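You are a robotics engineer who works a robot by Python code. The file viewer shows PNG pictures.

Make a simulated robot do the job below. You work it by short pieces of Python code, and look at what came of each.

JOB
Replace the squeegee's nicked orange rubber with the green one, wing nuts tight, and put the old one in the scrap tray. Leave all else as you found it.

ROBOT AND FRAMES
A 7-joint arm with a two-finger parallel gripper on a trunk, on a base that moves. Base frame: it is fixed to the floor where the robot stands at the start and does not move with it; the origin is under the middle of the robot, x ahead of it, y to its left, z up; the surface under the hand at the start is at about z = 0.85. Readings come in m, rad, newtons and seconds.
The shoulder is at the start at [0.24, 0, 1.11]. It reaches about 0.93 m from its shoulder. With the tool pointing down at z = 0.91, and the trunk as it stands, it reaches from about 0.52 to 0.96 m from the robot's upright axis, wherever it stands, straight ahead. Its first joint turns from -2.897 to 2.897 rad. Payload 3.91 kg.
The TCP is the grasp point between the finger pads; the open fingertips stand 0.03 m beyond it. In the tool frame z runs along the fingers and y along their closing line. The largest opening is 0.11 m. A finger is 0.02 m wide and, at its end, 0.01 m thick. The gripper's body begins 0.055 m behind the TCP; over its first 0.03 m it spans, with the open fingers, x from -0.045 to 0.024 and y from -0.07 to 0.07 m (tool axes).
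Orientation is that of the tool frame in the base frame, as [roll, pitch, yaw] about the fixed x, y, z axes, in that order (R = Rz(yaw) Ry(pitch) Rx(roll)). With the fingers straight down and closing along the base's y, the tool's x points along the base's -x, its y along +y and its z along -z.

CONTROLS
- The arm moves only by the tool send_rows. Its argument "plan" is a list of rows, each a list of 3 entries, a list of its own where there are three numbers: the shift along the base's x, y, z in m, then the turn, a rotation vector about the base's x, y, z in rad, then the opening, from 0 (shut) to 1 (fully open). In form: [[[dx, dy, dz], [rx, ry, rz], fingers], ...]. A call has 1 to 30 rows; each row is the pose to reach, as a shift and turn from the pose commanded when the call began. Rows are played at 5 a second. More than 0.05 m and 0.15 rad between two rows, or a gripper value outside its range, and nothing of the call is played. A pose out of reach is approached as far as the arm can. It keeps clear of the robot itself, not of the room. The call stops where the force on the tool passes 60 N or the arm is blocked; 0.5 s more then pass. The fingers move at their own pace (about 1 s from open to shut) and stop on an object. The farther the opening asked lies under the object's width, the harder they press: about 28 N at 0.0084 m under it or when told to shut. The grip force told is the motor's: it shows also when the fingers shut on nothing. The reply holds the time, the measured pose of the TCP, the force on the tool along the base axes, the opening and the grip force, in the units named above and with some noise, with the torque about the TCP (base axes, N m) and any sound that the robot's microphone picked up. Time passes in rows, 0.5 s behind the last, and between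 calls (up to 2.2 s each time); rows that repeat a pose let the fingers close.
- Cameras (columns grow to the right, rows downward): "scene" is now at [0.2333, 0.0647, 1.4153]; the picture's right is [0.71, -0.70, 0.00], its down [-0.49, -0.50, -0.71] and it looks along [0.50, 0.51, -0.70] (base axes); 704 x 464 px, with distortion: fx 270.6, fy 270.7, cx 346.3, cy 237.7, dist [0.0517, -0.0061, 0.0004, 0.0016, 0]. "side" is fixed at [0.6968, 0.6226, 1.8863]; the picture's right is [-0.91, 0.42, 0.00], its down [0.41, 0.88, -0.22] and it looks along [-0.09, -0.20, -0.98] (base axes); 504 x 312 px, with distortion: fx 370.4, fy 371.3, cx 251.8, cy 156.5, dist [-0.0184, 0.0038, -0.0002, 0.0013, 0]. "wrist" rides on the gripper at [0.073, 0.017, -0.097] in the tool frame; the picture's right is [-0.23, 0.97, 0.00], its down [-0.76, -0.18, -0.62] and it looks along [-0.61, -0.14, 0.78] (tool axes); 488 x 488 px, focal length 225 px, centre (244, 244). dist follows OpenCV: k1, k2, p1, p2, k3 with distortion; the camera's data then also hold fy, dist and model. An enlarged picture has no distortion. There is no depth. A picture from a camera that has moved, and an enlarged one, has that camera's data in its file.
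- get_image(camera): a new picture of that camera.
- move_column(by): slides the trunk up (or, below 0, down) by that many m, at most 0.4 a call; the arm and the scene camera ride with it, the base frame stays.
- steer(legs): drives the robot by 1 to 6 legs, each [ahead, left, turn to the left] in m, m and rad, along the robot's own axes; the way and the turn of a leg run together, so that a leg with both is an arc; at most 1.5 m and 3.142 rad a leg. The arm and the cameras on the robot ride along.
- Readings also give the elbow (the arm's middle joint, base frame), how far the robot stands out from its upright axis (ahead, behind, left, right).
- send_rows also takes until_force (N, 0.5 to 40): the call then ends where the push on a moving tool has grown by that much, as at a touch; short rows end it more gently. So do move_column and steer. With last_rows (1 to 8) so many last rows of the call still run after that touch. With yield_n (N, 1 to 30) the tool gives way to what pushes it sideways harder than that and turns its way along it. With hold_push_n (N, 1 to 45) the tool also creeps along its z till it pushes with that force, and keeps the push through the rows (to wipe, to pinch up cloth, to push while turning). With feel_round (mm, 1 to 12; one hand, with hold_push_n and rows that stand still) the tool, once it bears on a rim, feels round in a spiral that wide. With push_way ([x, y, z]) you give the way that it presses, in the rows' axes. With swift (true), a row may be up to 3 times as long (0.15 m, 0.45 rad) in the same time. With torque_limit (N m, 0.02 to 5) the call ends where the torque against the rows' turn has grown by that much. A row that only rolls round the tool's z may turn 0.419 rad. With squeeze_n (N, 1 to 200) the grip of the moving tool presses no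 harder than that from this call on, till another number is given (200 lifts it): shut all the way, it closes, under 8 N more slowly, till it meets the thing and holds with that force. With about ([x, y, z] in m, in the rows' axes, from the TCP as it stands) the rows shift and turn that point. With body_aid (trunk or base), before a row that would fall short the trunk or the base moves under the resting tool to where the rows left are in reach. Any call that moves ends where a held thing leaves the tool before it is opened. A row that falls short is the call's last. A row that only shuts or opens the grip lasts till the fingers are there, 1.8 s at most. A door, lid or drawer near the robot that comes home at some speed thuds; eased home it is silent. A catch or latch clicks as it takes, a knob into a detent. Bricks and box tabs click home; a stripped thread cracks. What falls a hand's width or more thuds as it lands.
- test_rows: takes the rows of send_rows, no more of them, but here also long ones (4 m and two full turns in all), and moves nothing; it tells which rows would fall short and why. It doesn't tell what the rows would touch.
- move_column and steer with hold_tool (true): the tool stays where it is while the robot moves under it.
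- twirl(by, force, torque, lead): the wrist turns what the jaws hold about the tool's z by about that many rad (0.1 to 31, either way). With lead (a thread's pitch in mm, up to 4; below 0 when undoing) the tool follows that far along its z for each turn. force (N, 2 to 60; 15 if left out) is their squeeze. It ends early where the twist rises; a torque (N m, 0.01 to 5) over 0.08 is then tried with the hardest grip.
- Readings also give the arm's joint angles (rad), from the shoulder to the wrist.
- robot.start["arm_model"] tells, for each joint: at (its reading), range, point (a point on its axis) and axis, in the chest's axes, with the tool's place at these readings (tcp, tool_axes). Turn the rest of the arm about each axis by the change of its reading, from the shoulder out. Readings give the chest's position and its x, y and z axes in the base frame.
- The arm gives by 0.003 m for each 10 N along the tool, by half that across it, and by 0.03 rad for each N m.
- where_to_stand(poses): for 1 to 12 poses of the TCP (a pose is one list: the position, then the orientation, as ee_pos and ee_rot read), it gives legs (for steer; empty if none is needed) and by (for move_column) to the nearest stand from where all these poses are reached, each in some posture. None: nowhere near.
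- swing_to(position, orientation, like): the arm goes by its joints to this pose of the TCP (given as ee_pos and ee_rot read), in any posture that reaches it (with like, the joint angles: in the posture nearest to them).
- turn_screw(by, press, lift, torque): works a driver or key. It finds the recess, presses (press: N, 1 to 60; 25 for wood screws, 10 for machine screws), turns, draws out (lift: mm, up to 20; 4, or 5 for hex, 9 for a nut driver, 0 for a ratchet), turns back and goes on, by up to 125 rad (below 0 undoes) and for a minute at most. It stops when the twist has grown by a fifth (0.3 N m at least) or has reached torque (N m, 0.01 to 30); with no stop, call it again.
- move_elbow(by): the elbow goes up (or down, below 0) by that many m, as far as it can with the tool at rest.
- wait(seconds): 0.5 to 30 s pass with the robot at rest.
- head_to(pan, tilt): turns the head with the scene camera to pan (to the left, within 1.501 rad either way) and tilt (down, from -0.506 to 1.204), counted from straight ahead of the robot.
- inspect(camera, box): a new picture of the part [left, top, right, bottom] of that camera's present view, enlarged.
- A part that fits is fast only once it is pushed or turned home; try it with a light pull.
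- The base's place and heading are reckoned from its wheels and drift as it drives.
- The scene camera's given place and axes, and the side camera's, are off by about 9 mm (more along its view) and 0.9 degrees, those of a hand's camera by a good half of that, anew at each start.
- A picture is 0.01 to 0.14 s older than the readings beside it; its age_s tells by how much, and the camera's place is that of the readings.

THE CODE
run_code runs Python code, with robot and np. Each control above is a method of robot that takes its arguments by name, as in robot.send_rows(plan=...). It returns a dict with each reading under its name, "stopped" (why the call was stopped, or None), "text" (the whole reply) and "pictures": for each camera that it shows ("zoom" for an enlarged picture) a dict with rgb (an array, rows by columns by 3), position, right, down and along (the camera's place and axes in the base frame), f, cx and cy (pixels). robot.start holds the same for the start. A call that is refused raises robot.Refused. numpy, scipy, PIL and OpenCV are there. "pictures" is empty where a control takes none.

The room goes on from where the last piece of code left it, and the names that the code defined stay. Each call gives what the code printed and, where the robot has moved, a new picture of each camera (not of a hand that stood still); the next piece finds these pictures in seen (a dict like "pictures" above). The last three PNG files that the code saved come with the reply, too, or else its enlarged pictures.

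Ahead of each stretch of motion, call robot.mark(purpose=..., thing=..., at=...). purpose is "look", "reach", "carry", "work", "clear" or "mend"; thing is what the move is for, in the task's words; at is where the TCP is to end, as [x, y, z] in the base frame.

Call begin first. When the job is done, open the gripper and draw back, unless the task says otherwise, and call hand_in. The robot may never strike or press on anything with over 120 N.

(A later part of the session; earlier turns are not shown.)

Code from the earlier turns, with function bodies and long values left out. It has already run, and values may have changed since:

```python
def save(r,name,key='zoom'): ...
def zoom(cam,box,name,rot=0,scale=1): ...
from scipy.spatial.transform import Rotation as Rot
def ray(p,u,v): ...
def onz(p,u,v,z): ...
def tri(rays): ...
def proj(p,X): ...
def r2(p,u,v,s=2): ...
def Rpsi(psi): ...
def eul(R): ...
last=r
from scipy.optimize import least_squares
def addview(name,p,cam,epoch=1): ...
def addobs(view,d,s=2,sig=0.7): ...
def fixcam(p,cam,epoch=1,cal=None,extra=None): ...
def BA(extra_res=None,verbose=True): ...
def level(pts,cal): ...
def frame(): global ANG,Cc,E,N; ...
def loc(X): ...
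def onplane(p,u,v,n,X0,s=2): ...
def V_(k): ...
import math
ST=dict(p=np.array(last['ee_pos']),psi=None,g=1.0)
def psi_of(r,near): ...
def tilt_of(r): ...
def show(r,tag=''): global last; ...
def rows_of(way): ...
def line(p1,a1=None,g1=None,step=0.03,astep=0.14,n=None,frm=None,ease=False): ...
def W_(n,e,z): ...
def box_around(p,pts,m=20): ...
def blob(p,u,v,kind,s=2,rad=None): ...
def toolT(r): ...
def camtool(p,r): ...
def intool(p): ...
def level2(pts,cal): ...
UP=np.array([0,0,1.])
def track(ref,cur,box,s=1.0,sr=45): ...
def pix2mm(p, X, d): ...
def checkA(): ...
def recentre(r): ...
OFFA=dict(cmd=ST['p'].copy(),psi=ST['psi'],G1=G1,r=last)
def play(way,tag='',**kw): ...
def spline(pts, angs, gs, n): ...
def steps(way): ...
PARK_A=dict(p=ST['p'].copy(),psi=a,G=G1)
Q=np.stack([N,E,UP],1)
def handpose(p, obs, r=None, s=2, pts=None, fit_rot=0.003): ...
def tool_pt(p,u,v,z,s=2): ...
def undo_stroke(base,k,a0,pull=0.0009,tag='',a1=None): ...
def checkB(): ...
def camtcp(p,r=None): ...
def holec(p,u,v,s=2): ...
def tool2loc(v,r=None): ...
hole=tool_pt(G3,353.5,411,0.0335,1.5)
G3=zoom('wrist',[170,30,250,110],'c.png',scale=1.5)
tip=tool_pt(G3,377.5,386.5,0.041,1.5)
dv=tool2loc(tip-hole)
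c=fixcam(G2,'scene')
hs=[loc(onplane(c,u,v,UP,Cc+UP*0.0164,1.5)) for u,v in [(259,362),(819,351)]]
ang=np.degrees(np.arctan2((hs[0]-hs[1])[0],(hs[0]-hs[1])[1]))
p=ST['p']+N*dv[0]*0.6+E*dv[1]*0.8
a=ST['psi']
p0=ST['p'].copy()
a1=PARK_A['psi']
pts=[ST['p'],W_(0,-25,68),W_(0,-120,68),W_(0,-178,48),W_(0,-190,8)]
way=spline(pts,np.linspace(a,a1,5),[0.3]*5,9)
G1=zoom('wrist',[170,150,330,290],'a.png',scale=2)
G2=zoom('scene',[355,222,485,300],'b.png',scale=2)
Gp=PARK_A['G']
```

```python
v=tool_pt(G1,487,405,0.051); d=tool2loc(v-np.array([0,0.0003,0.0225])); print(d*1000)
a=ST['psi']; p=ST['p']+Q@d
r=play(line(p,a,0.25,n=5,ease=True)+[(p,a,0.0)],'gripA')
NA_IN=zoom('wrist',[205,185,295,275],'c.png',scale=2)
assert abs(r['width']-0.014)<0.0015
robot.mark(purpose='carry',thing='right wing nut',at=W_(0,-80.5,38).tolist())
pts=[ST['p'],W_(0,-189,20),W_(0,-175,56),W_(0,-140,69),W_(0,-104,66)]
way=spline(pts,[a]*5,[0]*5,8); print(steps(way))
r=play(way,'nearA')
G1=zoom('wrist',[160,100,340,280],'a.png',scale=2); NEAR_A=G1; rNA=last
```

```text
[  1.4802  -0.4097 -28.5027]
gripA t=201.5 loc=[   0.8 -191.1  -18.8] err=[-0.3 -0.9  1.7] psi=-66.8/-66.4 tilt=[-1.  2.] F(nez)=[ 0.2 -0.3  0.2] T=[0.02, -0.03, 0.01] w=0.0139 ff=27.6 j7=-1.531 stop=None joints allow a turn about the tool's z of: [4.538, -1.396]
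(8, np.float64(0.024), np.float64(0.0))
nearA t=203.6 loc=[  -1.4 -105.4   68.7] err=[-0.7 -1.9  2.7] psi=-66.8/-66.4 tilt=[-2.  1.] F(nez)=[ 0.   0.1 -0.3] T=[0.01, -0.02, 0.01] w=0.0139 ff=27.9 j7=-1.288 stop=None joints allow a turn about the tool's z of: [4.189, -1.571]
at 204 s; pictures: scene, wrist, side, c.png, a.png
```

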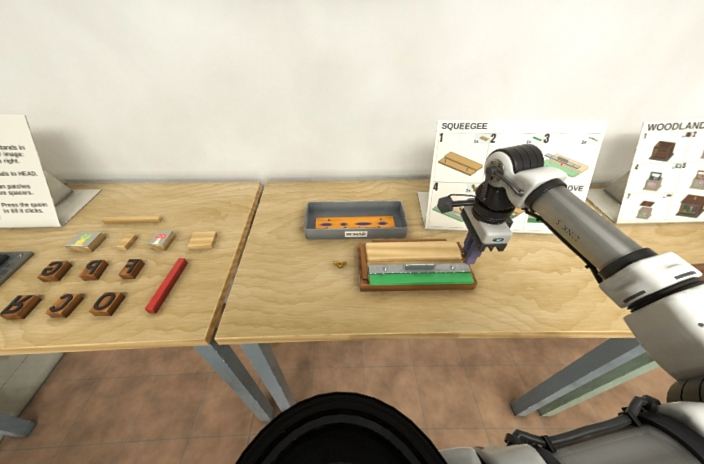

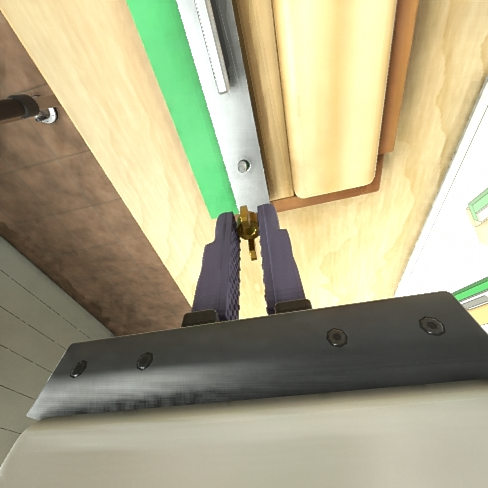

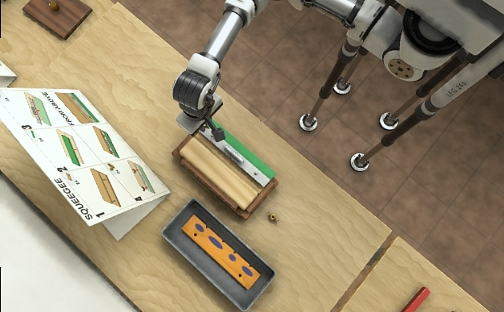

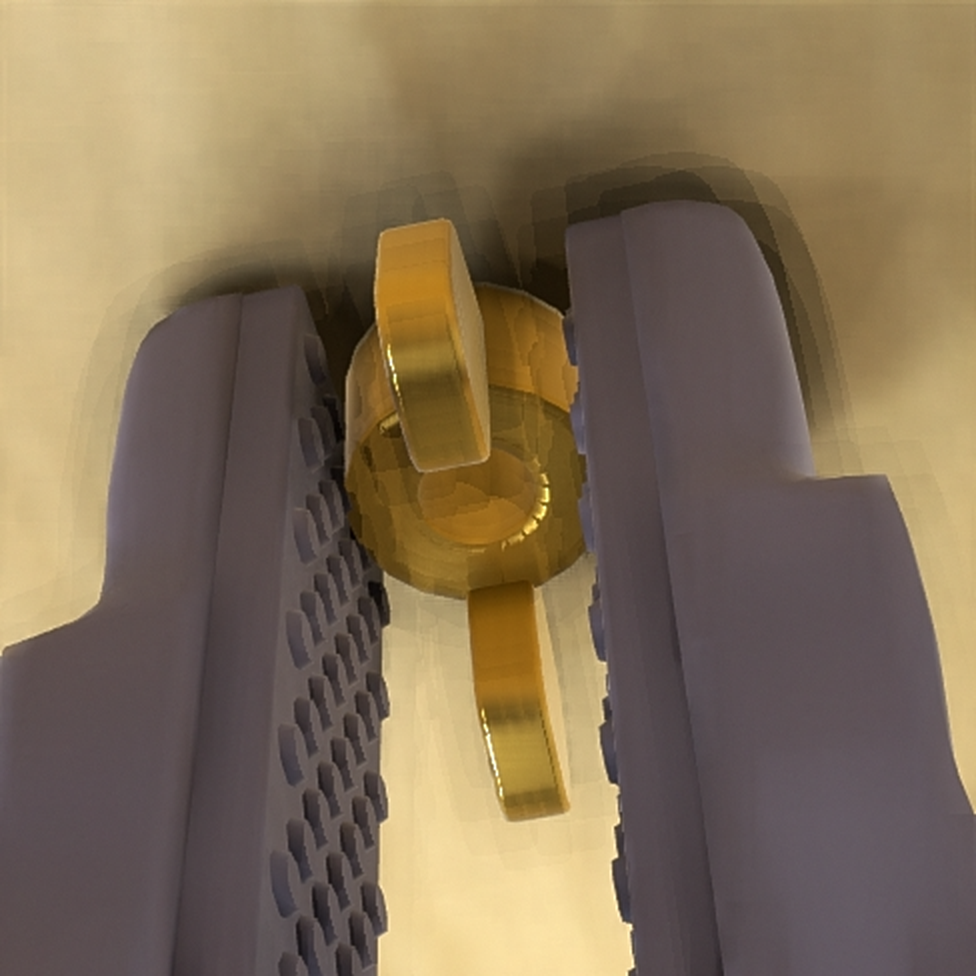

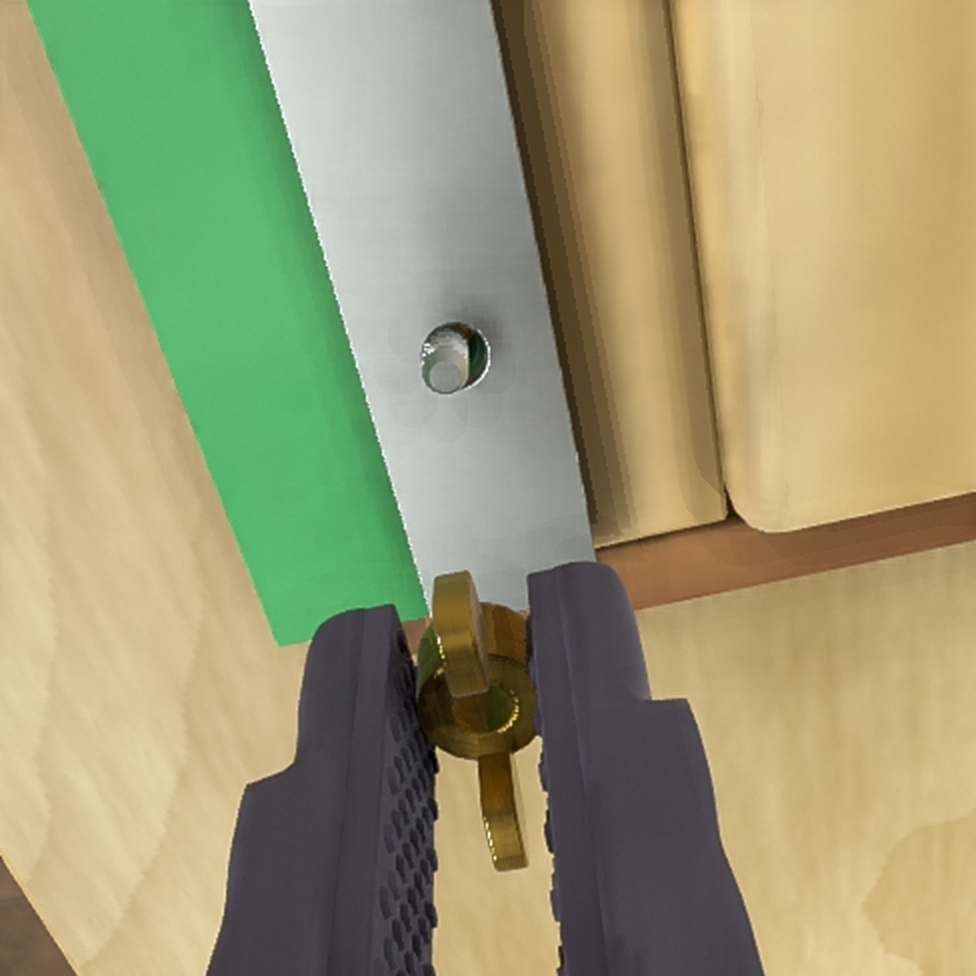

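```python
G4=zoom('wrist',[195,70,265,140],'a.png',scale=2)
G5=zoom('wrist',[205,135,305,235],'b.png',scale=2)
print(last['chest position'],last['trunk travel left (down, up)'])
```

```text
[0.0846, 0.3534, 1.1194] [-0.634, 0.048]
at 204 s; pictures: a.png, b.png
```

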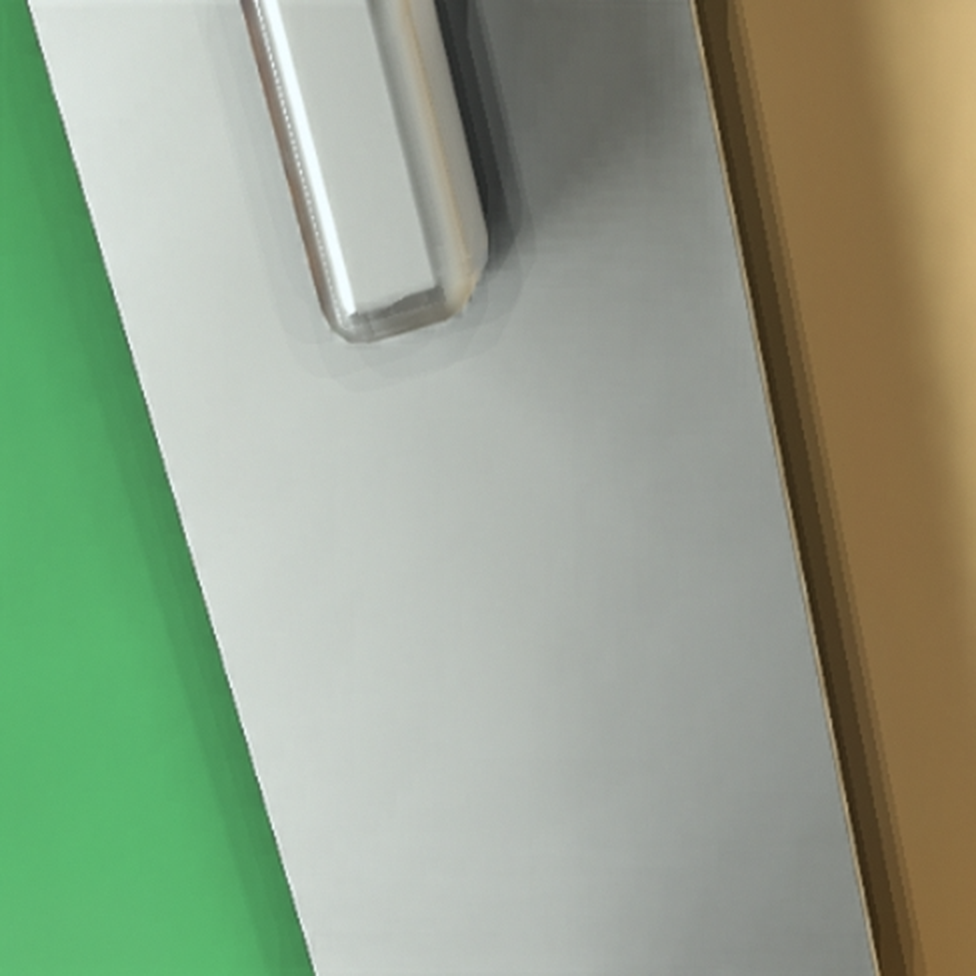

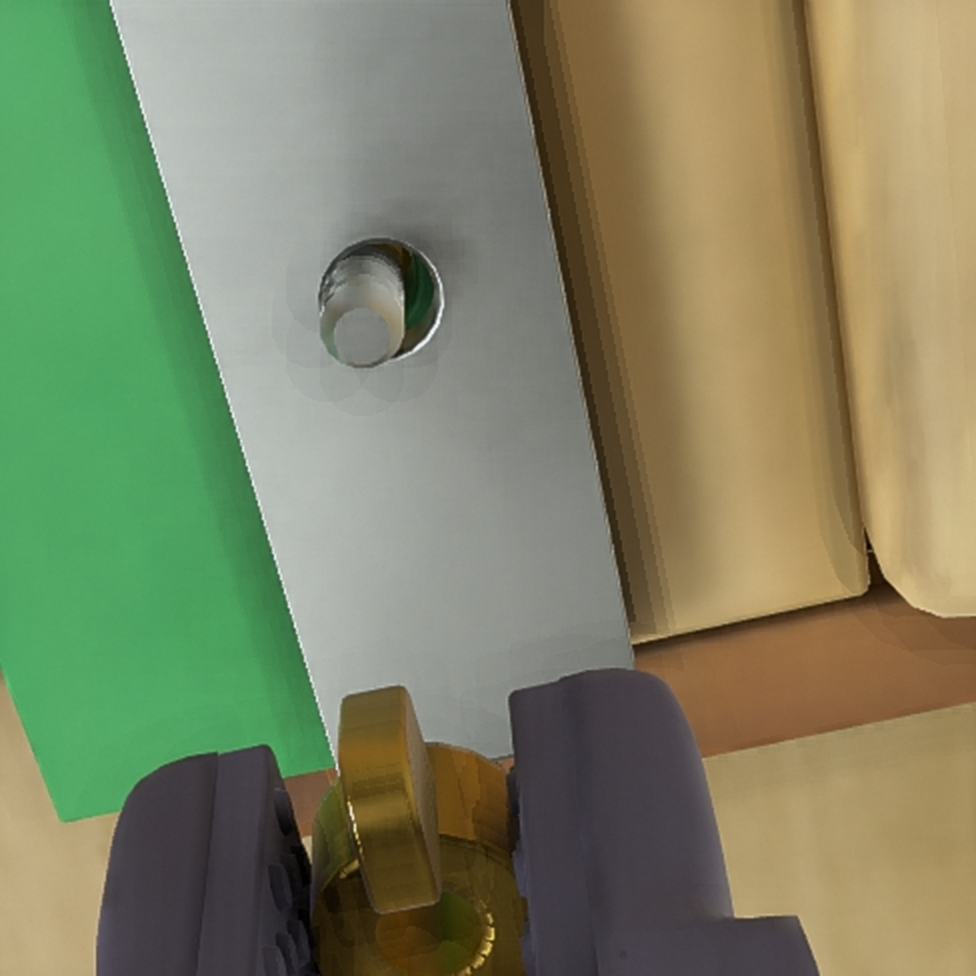

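```python
def rel(p,u,v,zl,hz,s=2,r=None):
    # local offset (m) from the TCP of a mark at local height zl, the TCP being at local height hz
    r=r or last; o,d=r2(intool(p),u,v,s); R=Q.T@toolT(r)[1]; o=R@o; d=R@d
    return o+d*((zl-hz)-o[2])/d[2]
for hz in (0.0667,0.0687,0.0707):
    rib=rel(G4,402,333,0.0155,hz); hA=rel(G5,381,299,0,hz); tp=rel(G5,361,337,0.0088,hz); en=rel(G5,505,757,0,hz); fc=rel(G5,868,594,-0.0117,hz); rc=rel(G5,61,823,-0.0037,hz)
    print(hz,'rib-end',(rib-en)[1]*1000,'hole-end',(hA-en)[1]*1000,'tip',tp*1000,'tip-hole',(tp-hA)*1000,'flat',(fc-tp)*1000,'rub',(rc-tp)*1000)
for zn in (0.0215,0.0225,0.0235): print('nut',tool_pt(NA_IN,478,494,zn)*1000)
```

```text
0.0667 rib-end 84.39355136996889 hole-end 39.49988475914155 tip [  1.9992  24.3946 -57.9   ] tip-hole [-1.2392  0.8023  8.8   ] flat [ 34.567  -38.8567 -20.5   ] rub [-36.7711 -39.9318 -12.5   ]
0.0687 rib-end 85.44693726491185 hole-end 39.99910460858411 tip [  1.8104  23.6755 -59.9   ] tip-hole [-1.2654  0.7724  8.8   ] flat [ 34.9966 -39.2273 -20.5   ] rub [-37.2107 -40.3695 -12.5   ]
0.0707 rib-end 86.50032315985482 hole-end 40.49832445802666 tip [  1.6215  22.9565 -61.9   ] tip-hole [-1.2915  0.7426  8.8   ] flat [ 35.4262 -39.5978 -20.5   ] rub [-37.6502 -40.8071 -12.5   ]
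nut [-0.492   0.6114 21.5   ]
nut [-1.1899  0.4761 22.5   ]
nut [-1.8879  0.3408 23.5   ]
at 204 s; pictures: none, as the robot has not moved
```

```python
hz=0.0687
tp=rel(G5,361,337,0.0088,hz)
MA=dict(rib=rel(G4,402,333,0.0155,hz)-tp,flat=rel(G5,868,594,-0.0117,hz)-tp,rub=rel(G5,61,823,-0.0037,hz)-tp,hole=rel(G5,381,299,0,hz)-tp)
MA['snr']=MA['hole']+np.array([-0.0127,-0.040,0]); MA['sfr']=MA['hole']+np.array([0.0127,-0.040,0]); MA['tip']=np.zeros(3)
nutA_t=tool_pt(NA_IN,478,494,0.0225)+np.array([0,0,0.011])
d=tp-tool2loc(nutA_t)+np.array([0,0,0.0035]); print(d*1000)
a=ST['psi']; p0=ST['p'].copy(); p=p0+Q@d
way=[(p0+Q@(d*np.array([s1,s1,s2])),a,0) for s1,s2 in [(0.35,0.12),(0.75,0.4),(0.95,0.72),(1,0.92),(1,1),(1,1)]]
r=play(way,'hoverA')
G1=zoom('wrist',[170,140,330,300],'a.png',scale=2)
G2=zoom('scene',[425,235,490,285],'b.png',scale=2)
```

```text
[  1.3886  24.7989 -22.897 ]
hoverA t=204.9 loc=[  1.2 -79.9  44.2] err=[ 0.1 -0.7  1.1] psi=-66.8/-66.4 tilt=[-1.  2.] F(nez)=[-0.3 -1.1 -0.3] T=[0.03, 0.0, 0.01] w=0.0139 ff=27.5 j7=-1.223 stop=None joints allow a turn about the tool's z of: [4.189, -1.745]
at 205 s; pictures: scene, wrist, side, a.png, b.png
```

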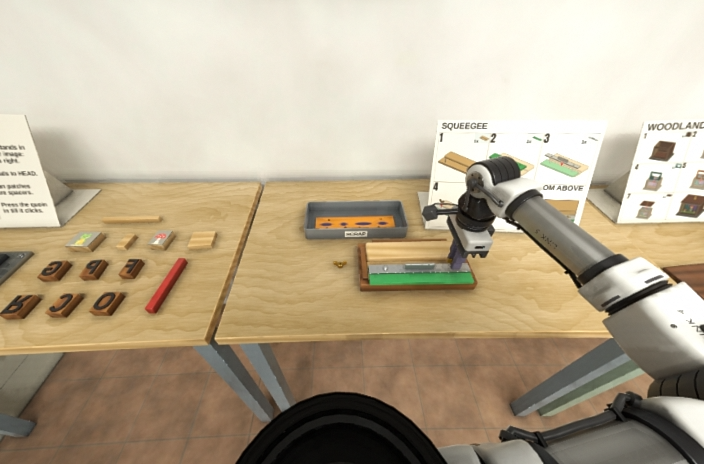

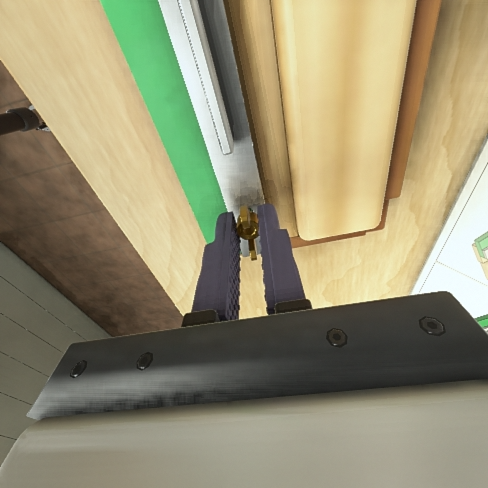

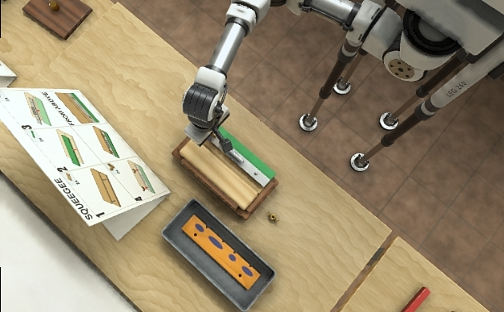

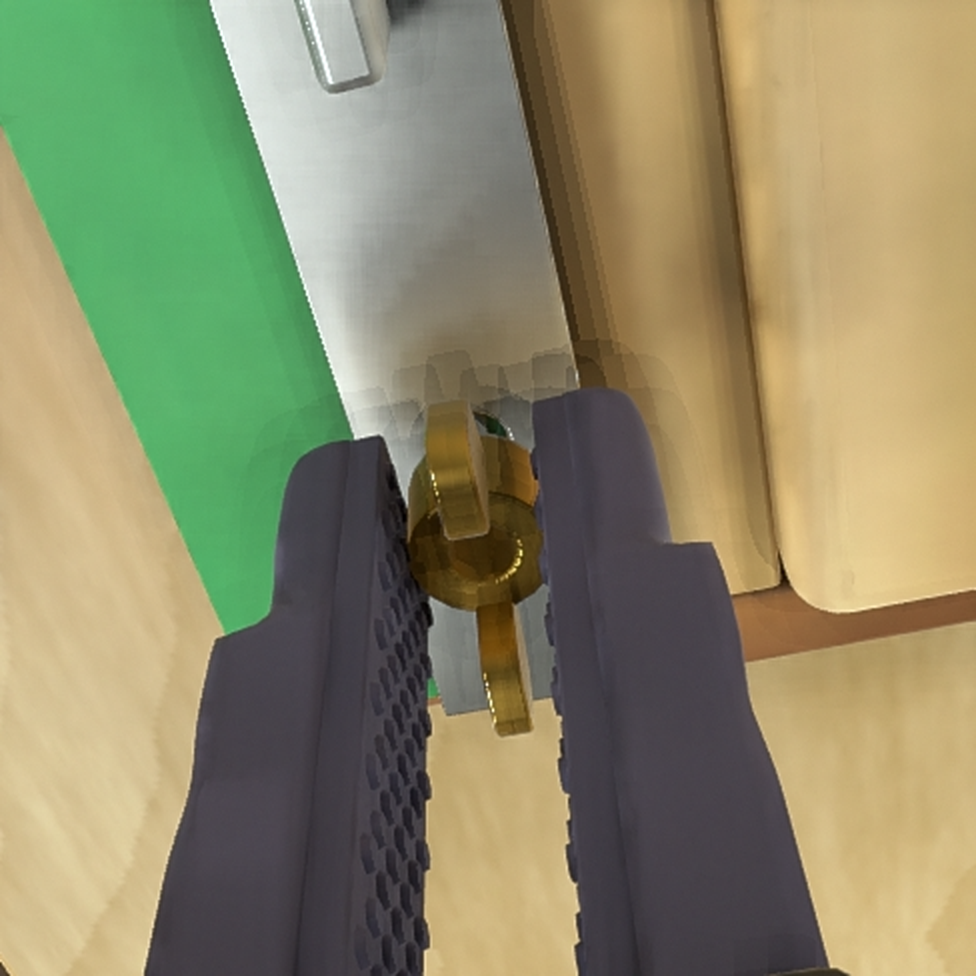

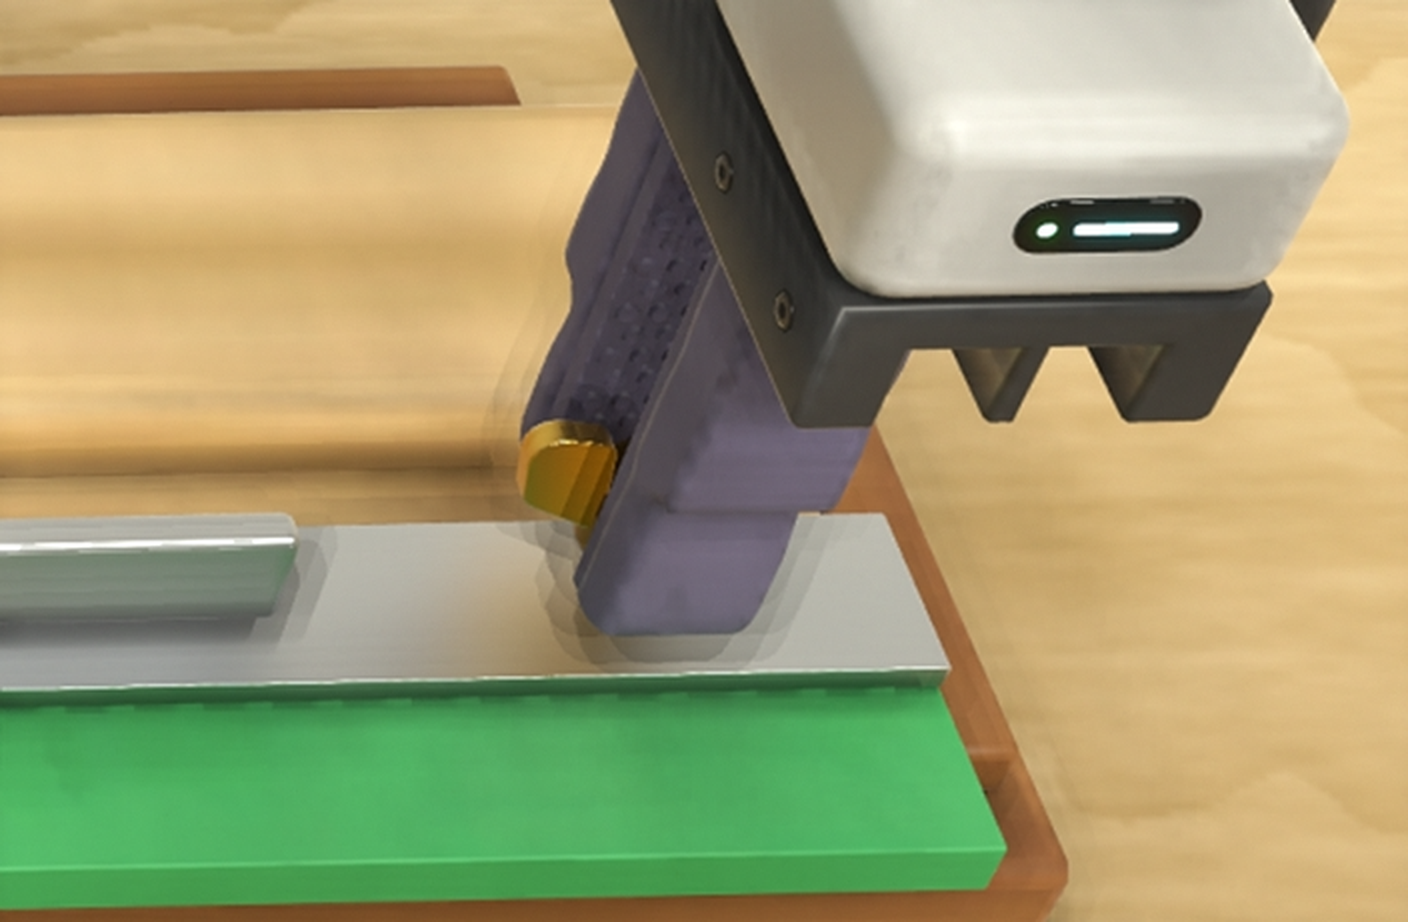

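```python
def stud_rel(p,obs,M,s=2,r=None,z0=-0.036):
    r=r or last; cam=intool(p); R=Q.T@toolT(r)[1]
    def f(x): return np.concatenate([proj(cam,R.T@(x+M[k]))-((np.array(v)+.5)/s-.5) for k,v in obs.items()])
    sol=least_squares(f,np.array([0,0,z0]),x_scale=1e-3); print('stud tip from TCP',(sol.x*1000).round(2),'res',sol.fun.round(1)); return sol.x
tp=stud_rel(G1,dict(rib=(353,88),flat=(780,584),snr=(445,715)),MA)
print('nut base from TCP',tool2loc(nutA_t)*1000,'needed shift',(tp-tool2loc(nutA_t))*1000)
# cross-check with the picture in which this nut was on the lead-in when it came off
Gx=OFFA['G1']; 
Mx=dict(flat=MA['flat'],rib=MA['rib']-MA['hole']*np.array([1,1,0]),snr=MA['snr']-MA['hole']*np.array([1,1,0]))
tx=stud_rel(Gx,dict(rib=(271,61),flat=(599,447),snr=(337,544)),Mx,s=1.5,r=OFFA['r'])
for zn in (0.022,0.023,0.024): print(tool2loc(tool_pt(Gx,359,410,zn,1.5),OFFA['r'])*1000)
```

```text
stud tip from TCP [ -1.61  -0.45 -36.16] res [-0.3 -0.3 -0.5  1.2  1.  -0.8]
nut base from TCP [  0.4552  -1.1234 -33.5026] needed shift [-2.0655  0.6692 -2.6556]
stud tip from TCP [  0.76   0.19 -31.93] res [ 0.1 -0.1  0.2  1.1 -0.3 -0.9]
[  0.3524  -0.1273 -21.9995]
[  0.2214  -0.8225 -22.9975]
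[  0.0905  -1.5177 -23.9955]
at 205 s; pictures: none, as the robot has not moved
```

```python
a=ST['psi']; p=ST['p']-N*0.0021+E*0.0003-UP*0.0008
r=play([(p,a,0),(p,a,0)],'trimA')
G1b=zoom('wrist',[170,140,330,300],'a.png',scale=2)
def retrack(ref,cur,obs,s=2,h=26):
    out={}
    for k,(u,v) in obs.items():
        hh=h if k!='snr' else 13
        d,q=track(ref,cur,(u-hh,v-hh,u+hh,v+hh),s,sr=20); out[k]=(u+d[0]*s,v+d[1]*s); print(k,np.round(out[k],1),round(q,2),end='; ')
    print(); return out
ob=retrack(G1,G1b,dict(rib=(353,88),flat=(780,584),snr=(445,715)))
tp=stud_rel(G1b,ob,MA); print('needed',(tp-tool2loc(nutA_t))*1000)
```

```text
trimA t=205.5 loc=[ -0.2 -80.9  44.5] err=[ 1.2 -1.7  2.2] psi=-66.8/-66.4 tilt=[-1.  2.] F(nez)=[ 0.8  0.2 -1. ] T=[0.0, -0.02, 0.01] w=0.0139 ff=28.4 j7=-1.222 stop=None joints allow a turn about the tool's z of: [4.189, -1.745]
rib [378.8  85. ] 0.93; flat [800.2 585.4] 0.98; snr [464.4 717. ] 0.85; 
stud tip from TCP [  0.84  -0.42 -35.01] res [ 0.3 -0.4 -0.6  1.3  0.2 -0.6]
needed [ 0.3834  0.7083 -1.5065]
at 205 s; pictures: scene, wrist, side, a.png
```

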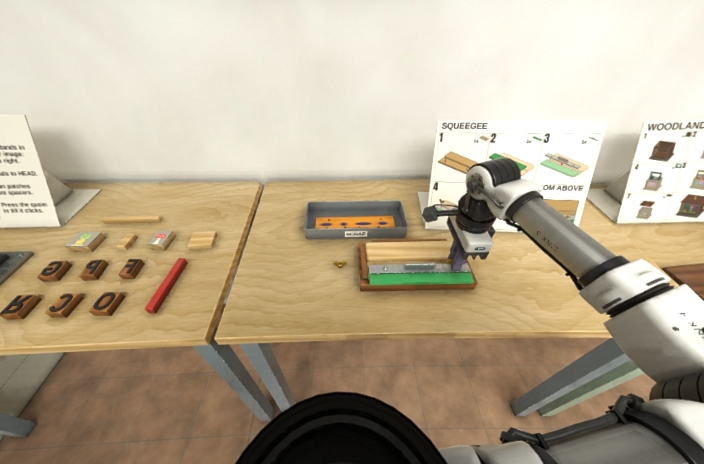

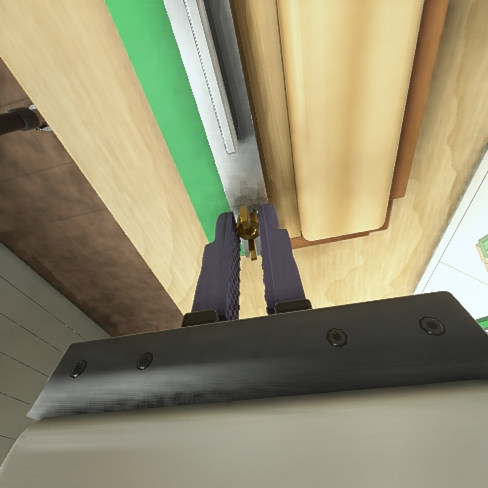

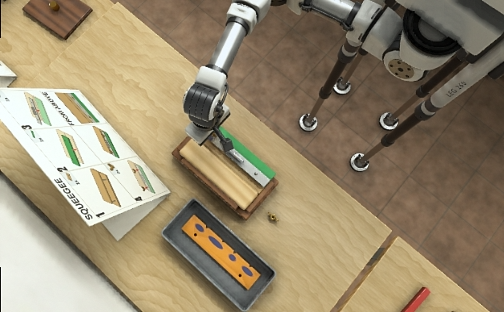

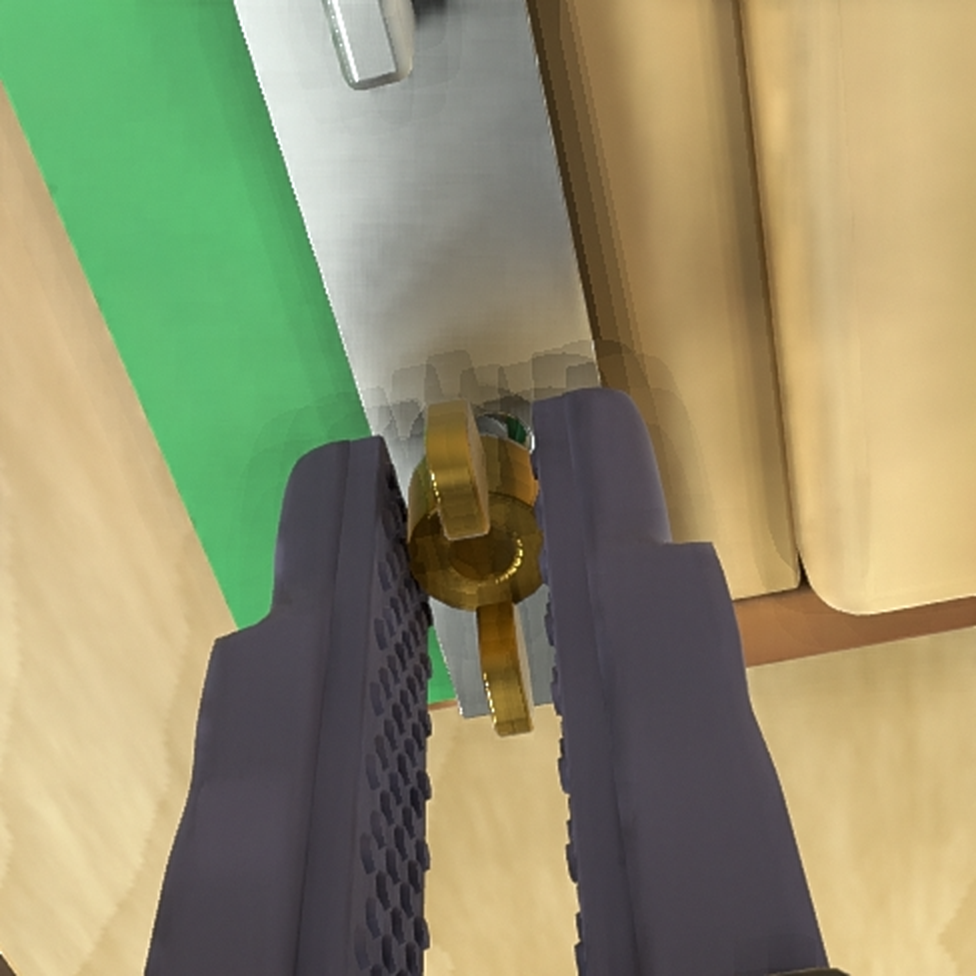

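```python
a=ST['psi']; p=ST['p']+N*0.0002+E*0.0004; z0=ST['p'][2]
r=play([(p-UP*0.0008*i,a,0) for i in range(1,13)],'onA',until_force=4)
G1c=zoom('wrist',[170,140,330,300],'a.png',scale=2)
ob2=retrack(G1b,G1c,ob); tp=stud_rel(G1c,ob2,MA); print('tip - nut base',(tp-tool2loc(nutA_t))*1000)
print('nut in hand',track(G1b,G1c,(425,400,535,735),2,sr=10))
G2=zoom('scene',[425,235,490,285],'b.png',scale=1.5)
```

```text
onA t=208.1 loc=[  0.3 -79.3  37.7] err=[ 1.  -0.4  0. ] psi=-66.8/-66.4 tilt=[-1.  2.] F(nez)=[ 0.2 -0.3 -0.2] T=[-0.01, -0.04, 0.0] w=0.0139 ff=27.6 j7=-1.22 stop=stopped in row 11: the force on the tool changed by as much as was asked; the commanded pose now lies on the row's line, as far along as the tool got joints allow a turn about the tool's z of: [4.189, -1.745] stopped in row 11: the force on the tool changed by as much as was asked; the commanded pose now lies on the row's line, as far along as the tool got
rib [368.8 114.4] 0.94; flat [804.1 616.7] 0.98; snr [456.7 750.8] 0.89; 
stud tip from TCP [  0.04  -0.73 -28.95] res [-0.4 -0.4 -0.9  1.   1.5 -0.4]
tip - nut base [-0.4185  0.3932  4.5502]
nut in hand (array([-0.5753, -0.0796]), 0.8526056408882141)
at 208 s; pictures: scene, wrist, side, a.png, b.png
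```

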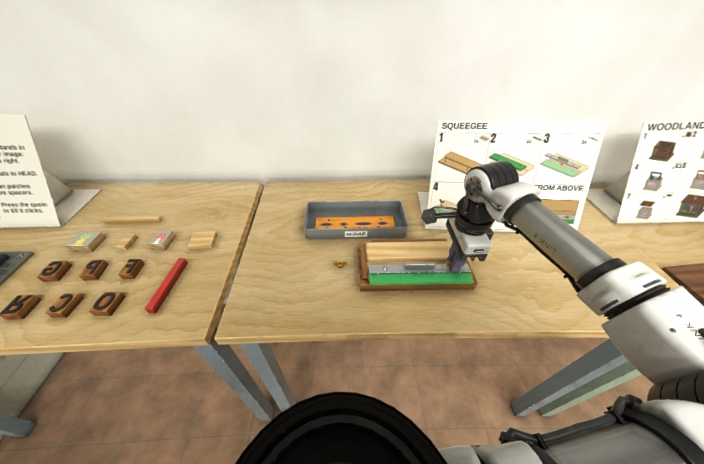

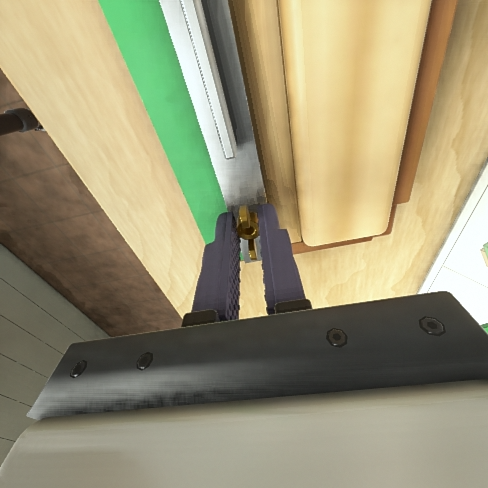

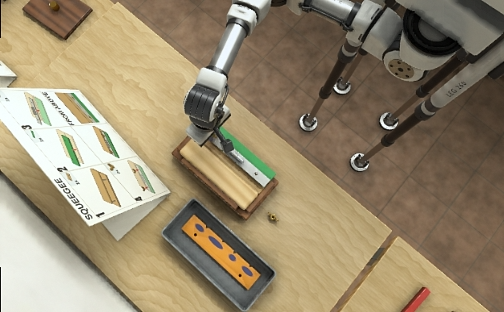

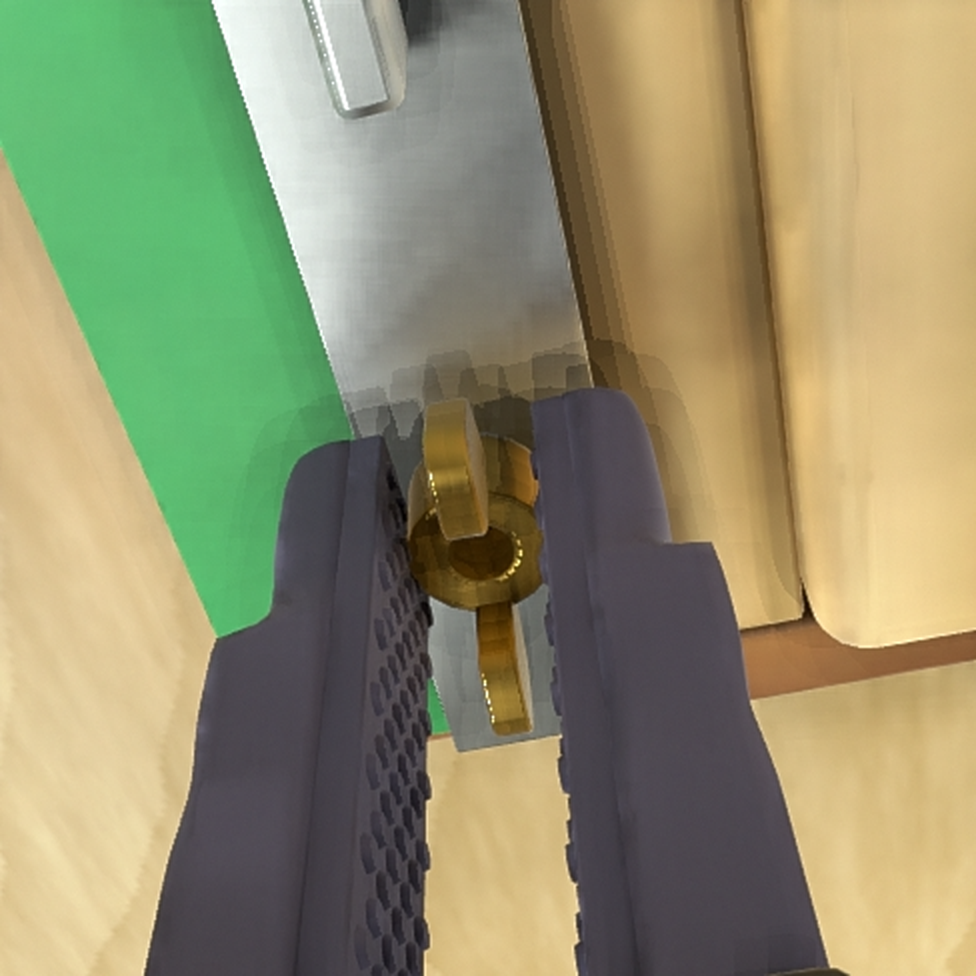

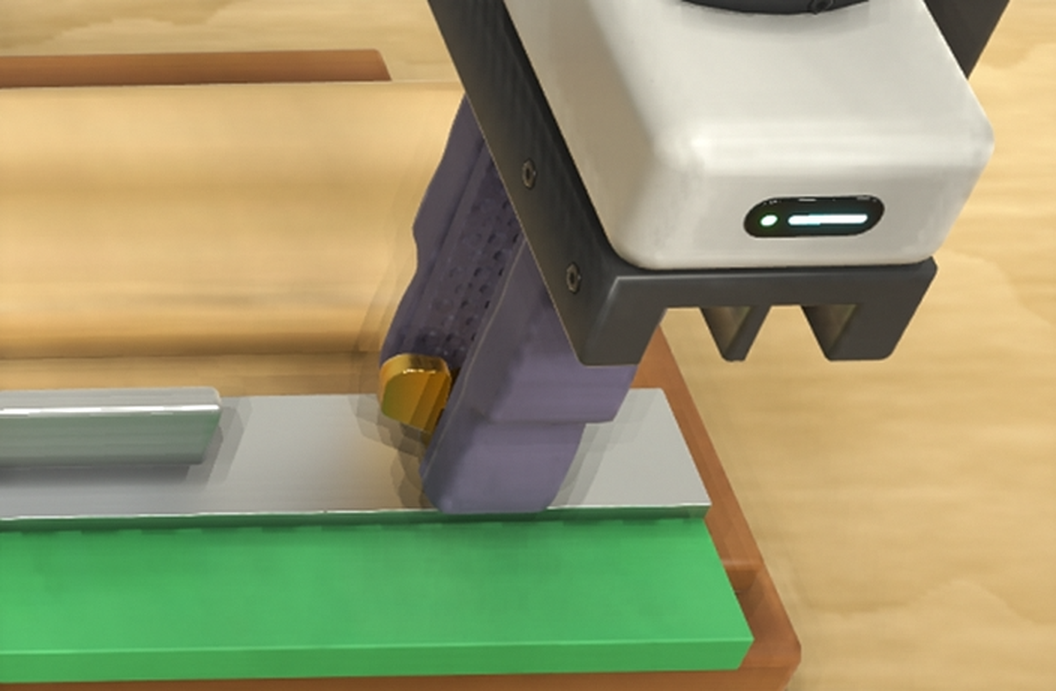

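```python
robot.mark(purpose='work',thing='right wing nut',at=W_(0,-80.4,33.5).tolist())
PS1=ST['psi']; PS0=PS1-np.pi
off=E*(-0.0007)                       # nut axis from the TCP
axisA=ST['p']+off-N*0.0002            # commanded place of the stud's axis, at the present height
def cw_rows(axis,off,a_from,a_to,dz0,dz1,astep=0.41):
    n=math.ceil(abs(a_to-a_from)/astep); out=[]
    for i in range(1,n+1):
        s=i/n; da=(a_to-a_from)*s
        out.append((axis-Rot.from_euler('z',da).apply(off)+UP*(dz0+(dz1-dz0)*s),a_from+da,0.0))
    return out
way=[(ST['p']-UP*0.0012,PS1,0.0)]+cw_rows(axisA,off,PS1,PS0,-0.0012,-0.0017,0.35)
r=play(way,'j=1',torque_limit=0.3); jA=1
def on_stroke(axis,j,press=0.0007,tag=''):
    p=axis-UP*0.0005*j
    way=[(ST['p'].copy(),ST['psi'],0.42)]
    way+=line(p,PS1,0.42,astep=0.41,frm=way[-1])
    way+=[(p,PS1,0.0)]
    way+=line(p-UP*(0.0005+press),PS0,0.0,astep=0.41,frm=way[-1])
    return play(way,f'{tag}j={j+1}')
REF_A2=zoom('scene',[425,235,490,285],'b.png',scale=1.5)
G1=zoom('wrist',[170,140,330,300],'a.png',scale=1.5)
```

```text
j=1 t=210.6 loc=[ -1.7 -81.5  37.9] err=[-0.3 -1.8  1.9] psi=-246.6/-246.4 tilt=[ 1. -4.] F(nez)=[ 1.3 -0.   2.8] T=[0.02, 0.0, 0.03] w=0.0139 ff=27.7 j7=1.918 stop=None joints allow a turn about the tool's z of: [1.047, -4.887]
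at 211 s; pictures: scene, wrist, side, b.png, a.png
```

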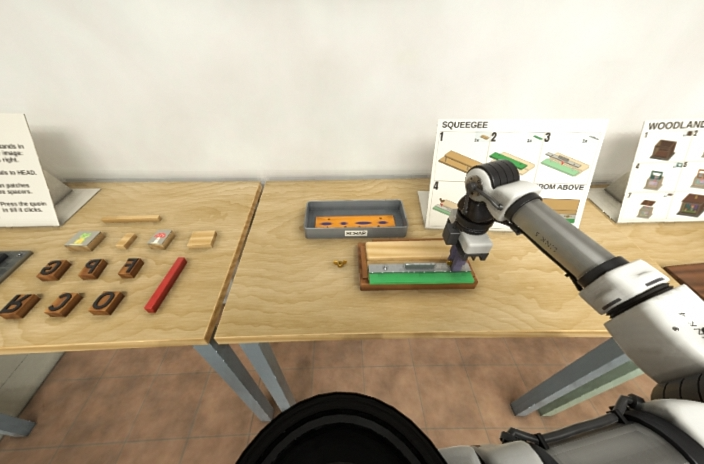

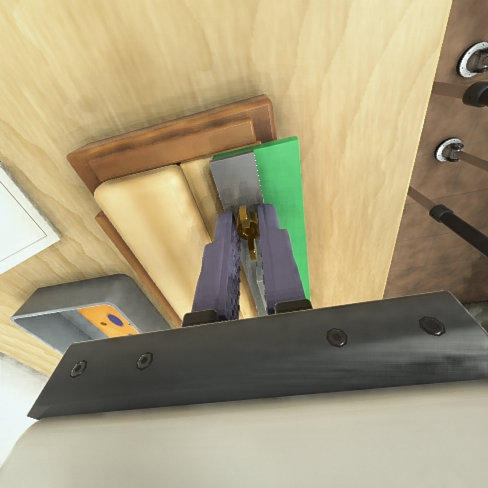

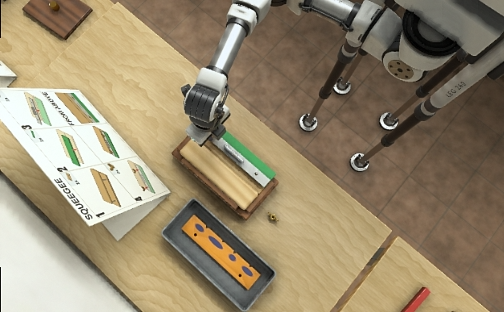

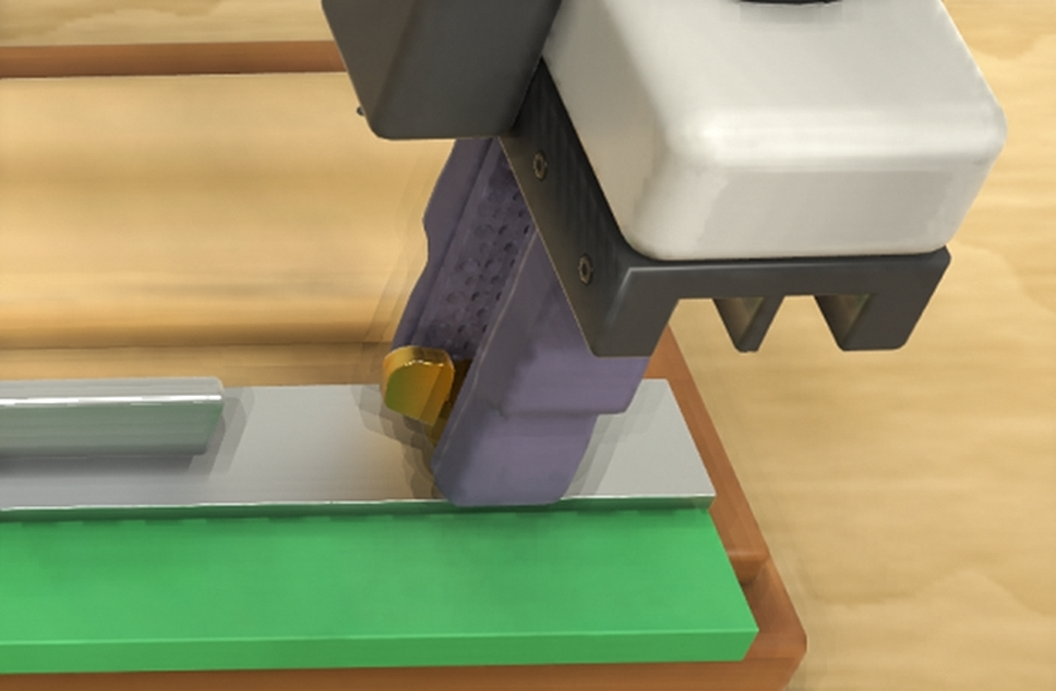

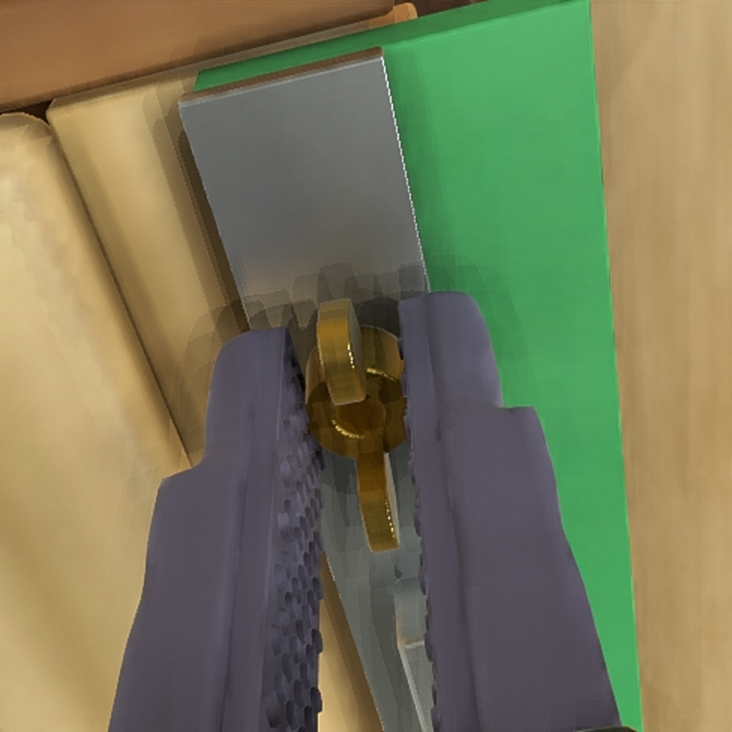

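```python
def height(ref,box,items,s=1.5):
    g=robot.inspect(camera='scene',box=box)['pictures']['zoom']; c=fixcam(g,'scene'); o={}
    for nm,(b,uv,n0) in items.items():
        d,q=track(ref,g,b,s); o[nm]=loc(onplane(c,uv[0]+d[0]*s,uv[1]+d[1]*s,N,W_(n0,0,0),s))
    return o
ITA=dict(wing=((386,342,450,392),(420,352),0),rib=((150,372,235,460),(215,385),0.7),corner=((680,470,740,520),(713,496),-12))
def hA_():
    o=height(REF_A2,[425,235,490,285],ITA); print('    wing top over rib/corner',(o['wing']-o['rib'])[1:].round(2),(o['wing']-o['corner'])[1:].round(2)); return (o['wing']-o['corner'])[2]
h0=hA_()
axisA=axisA+recentre(last)
for i in range(3):
    r=on_stroke(axisA,jA); jA+=1; axisA=axisA+recentre(r)*0.7; h=hA_()
    if r['stopped'] or abs(r['width']-0.014)>0.0007 or abs(r['ft_torque'][2])>0.12: break
G1=zoom('wrist',[170,140,330,300],'a.png',scale=1.5)
G2=zoom('scene',[425,235,490,285],'b.png',scale=1.5)
```

```text
wing top over rib/corner [-32.69   8.61] [54.37 26.15]
j=2 t=216.1 loc=[ -1.  -80.9  36.4] err=[ 0.3 -1.7  0.4] psi=-246.6/-246.4 tilt=[ 0. -2.] F(nez)=[-0.9  0.2  1.2] T=[0.01, -0.09, 0.04] w=0.0139 ff=27.5 j7=1.918 stop=None joints allow a turn about the tool's z of: [1.047, -4.887]
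    wing top over rib/corner [-32.62   8.14] [54.49 25.64]
j=3 t=221.6 loc=[ -1.  -80.9  36.7] err=[ 0.4 -1.7  1.2] psi=-246.6/-246.4 tilt=[ 4. -5.] F(nez)=[ 3.4 -3.1  2.6] T=[-0.01, 0.01, 0.07] w=0.0139 ff=27.7 j7=1.922 stop=None joints allow a turn about the tool's z of: [1.047, -4.887]
    wing top over rib/corner [-32.73   7.6 ] [54.37 25.14]
j=4 t=227.5 loc=[  0.  -81.3  36.7] err=[ 1.1 -1.6  1.7] psi=-246.6/-246.4 tilt=[1. 5.] F(nez)=[1.2 3.6 1.8] T=[0.08, -0.09, 0.03] w=0.0139 ff=27.9 j7=1.918 stop=None joints allow a turn about the tool's z of: [1.047, -4.887]
    wing top over rib/corner [-32.42   7.41] [54.17 24.31]
at 228 s; pictures: scene, wrist, side, a.png, b.png
```

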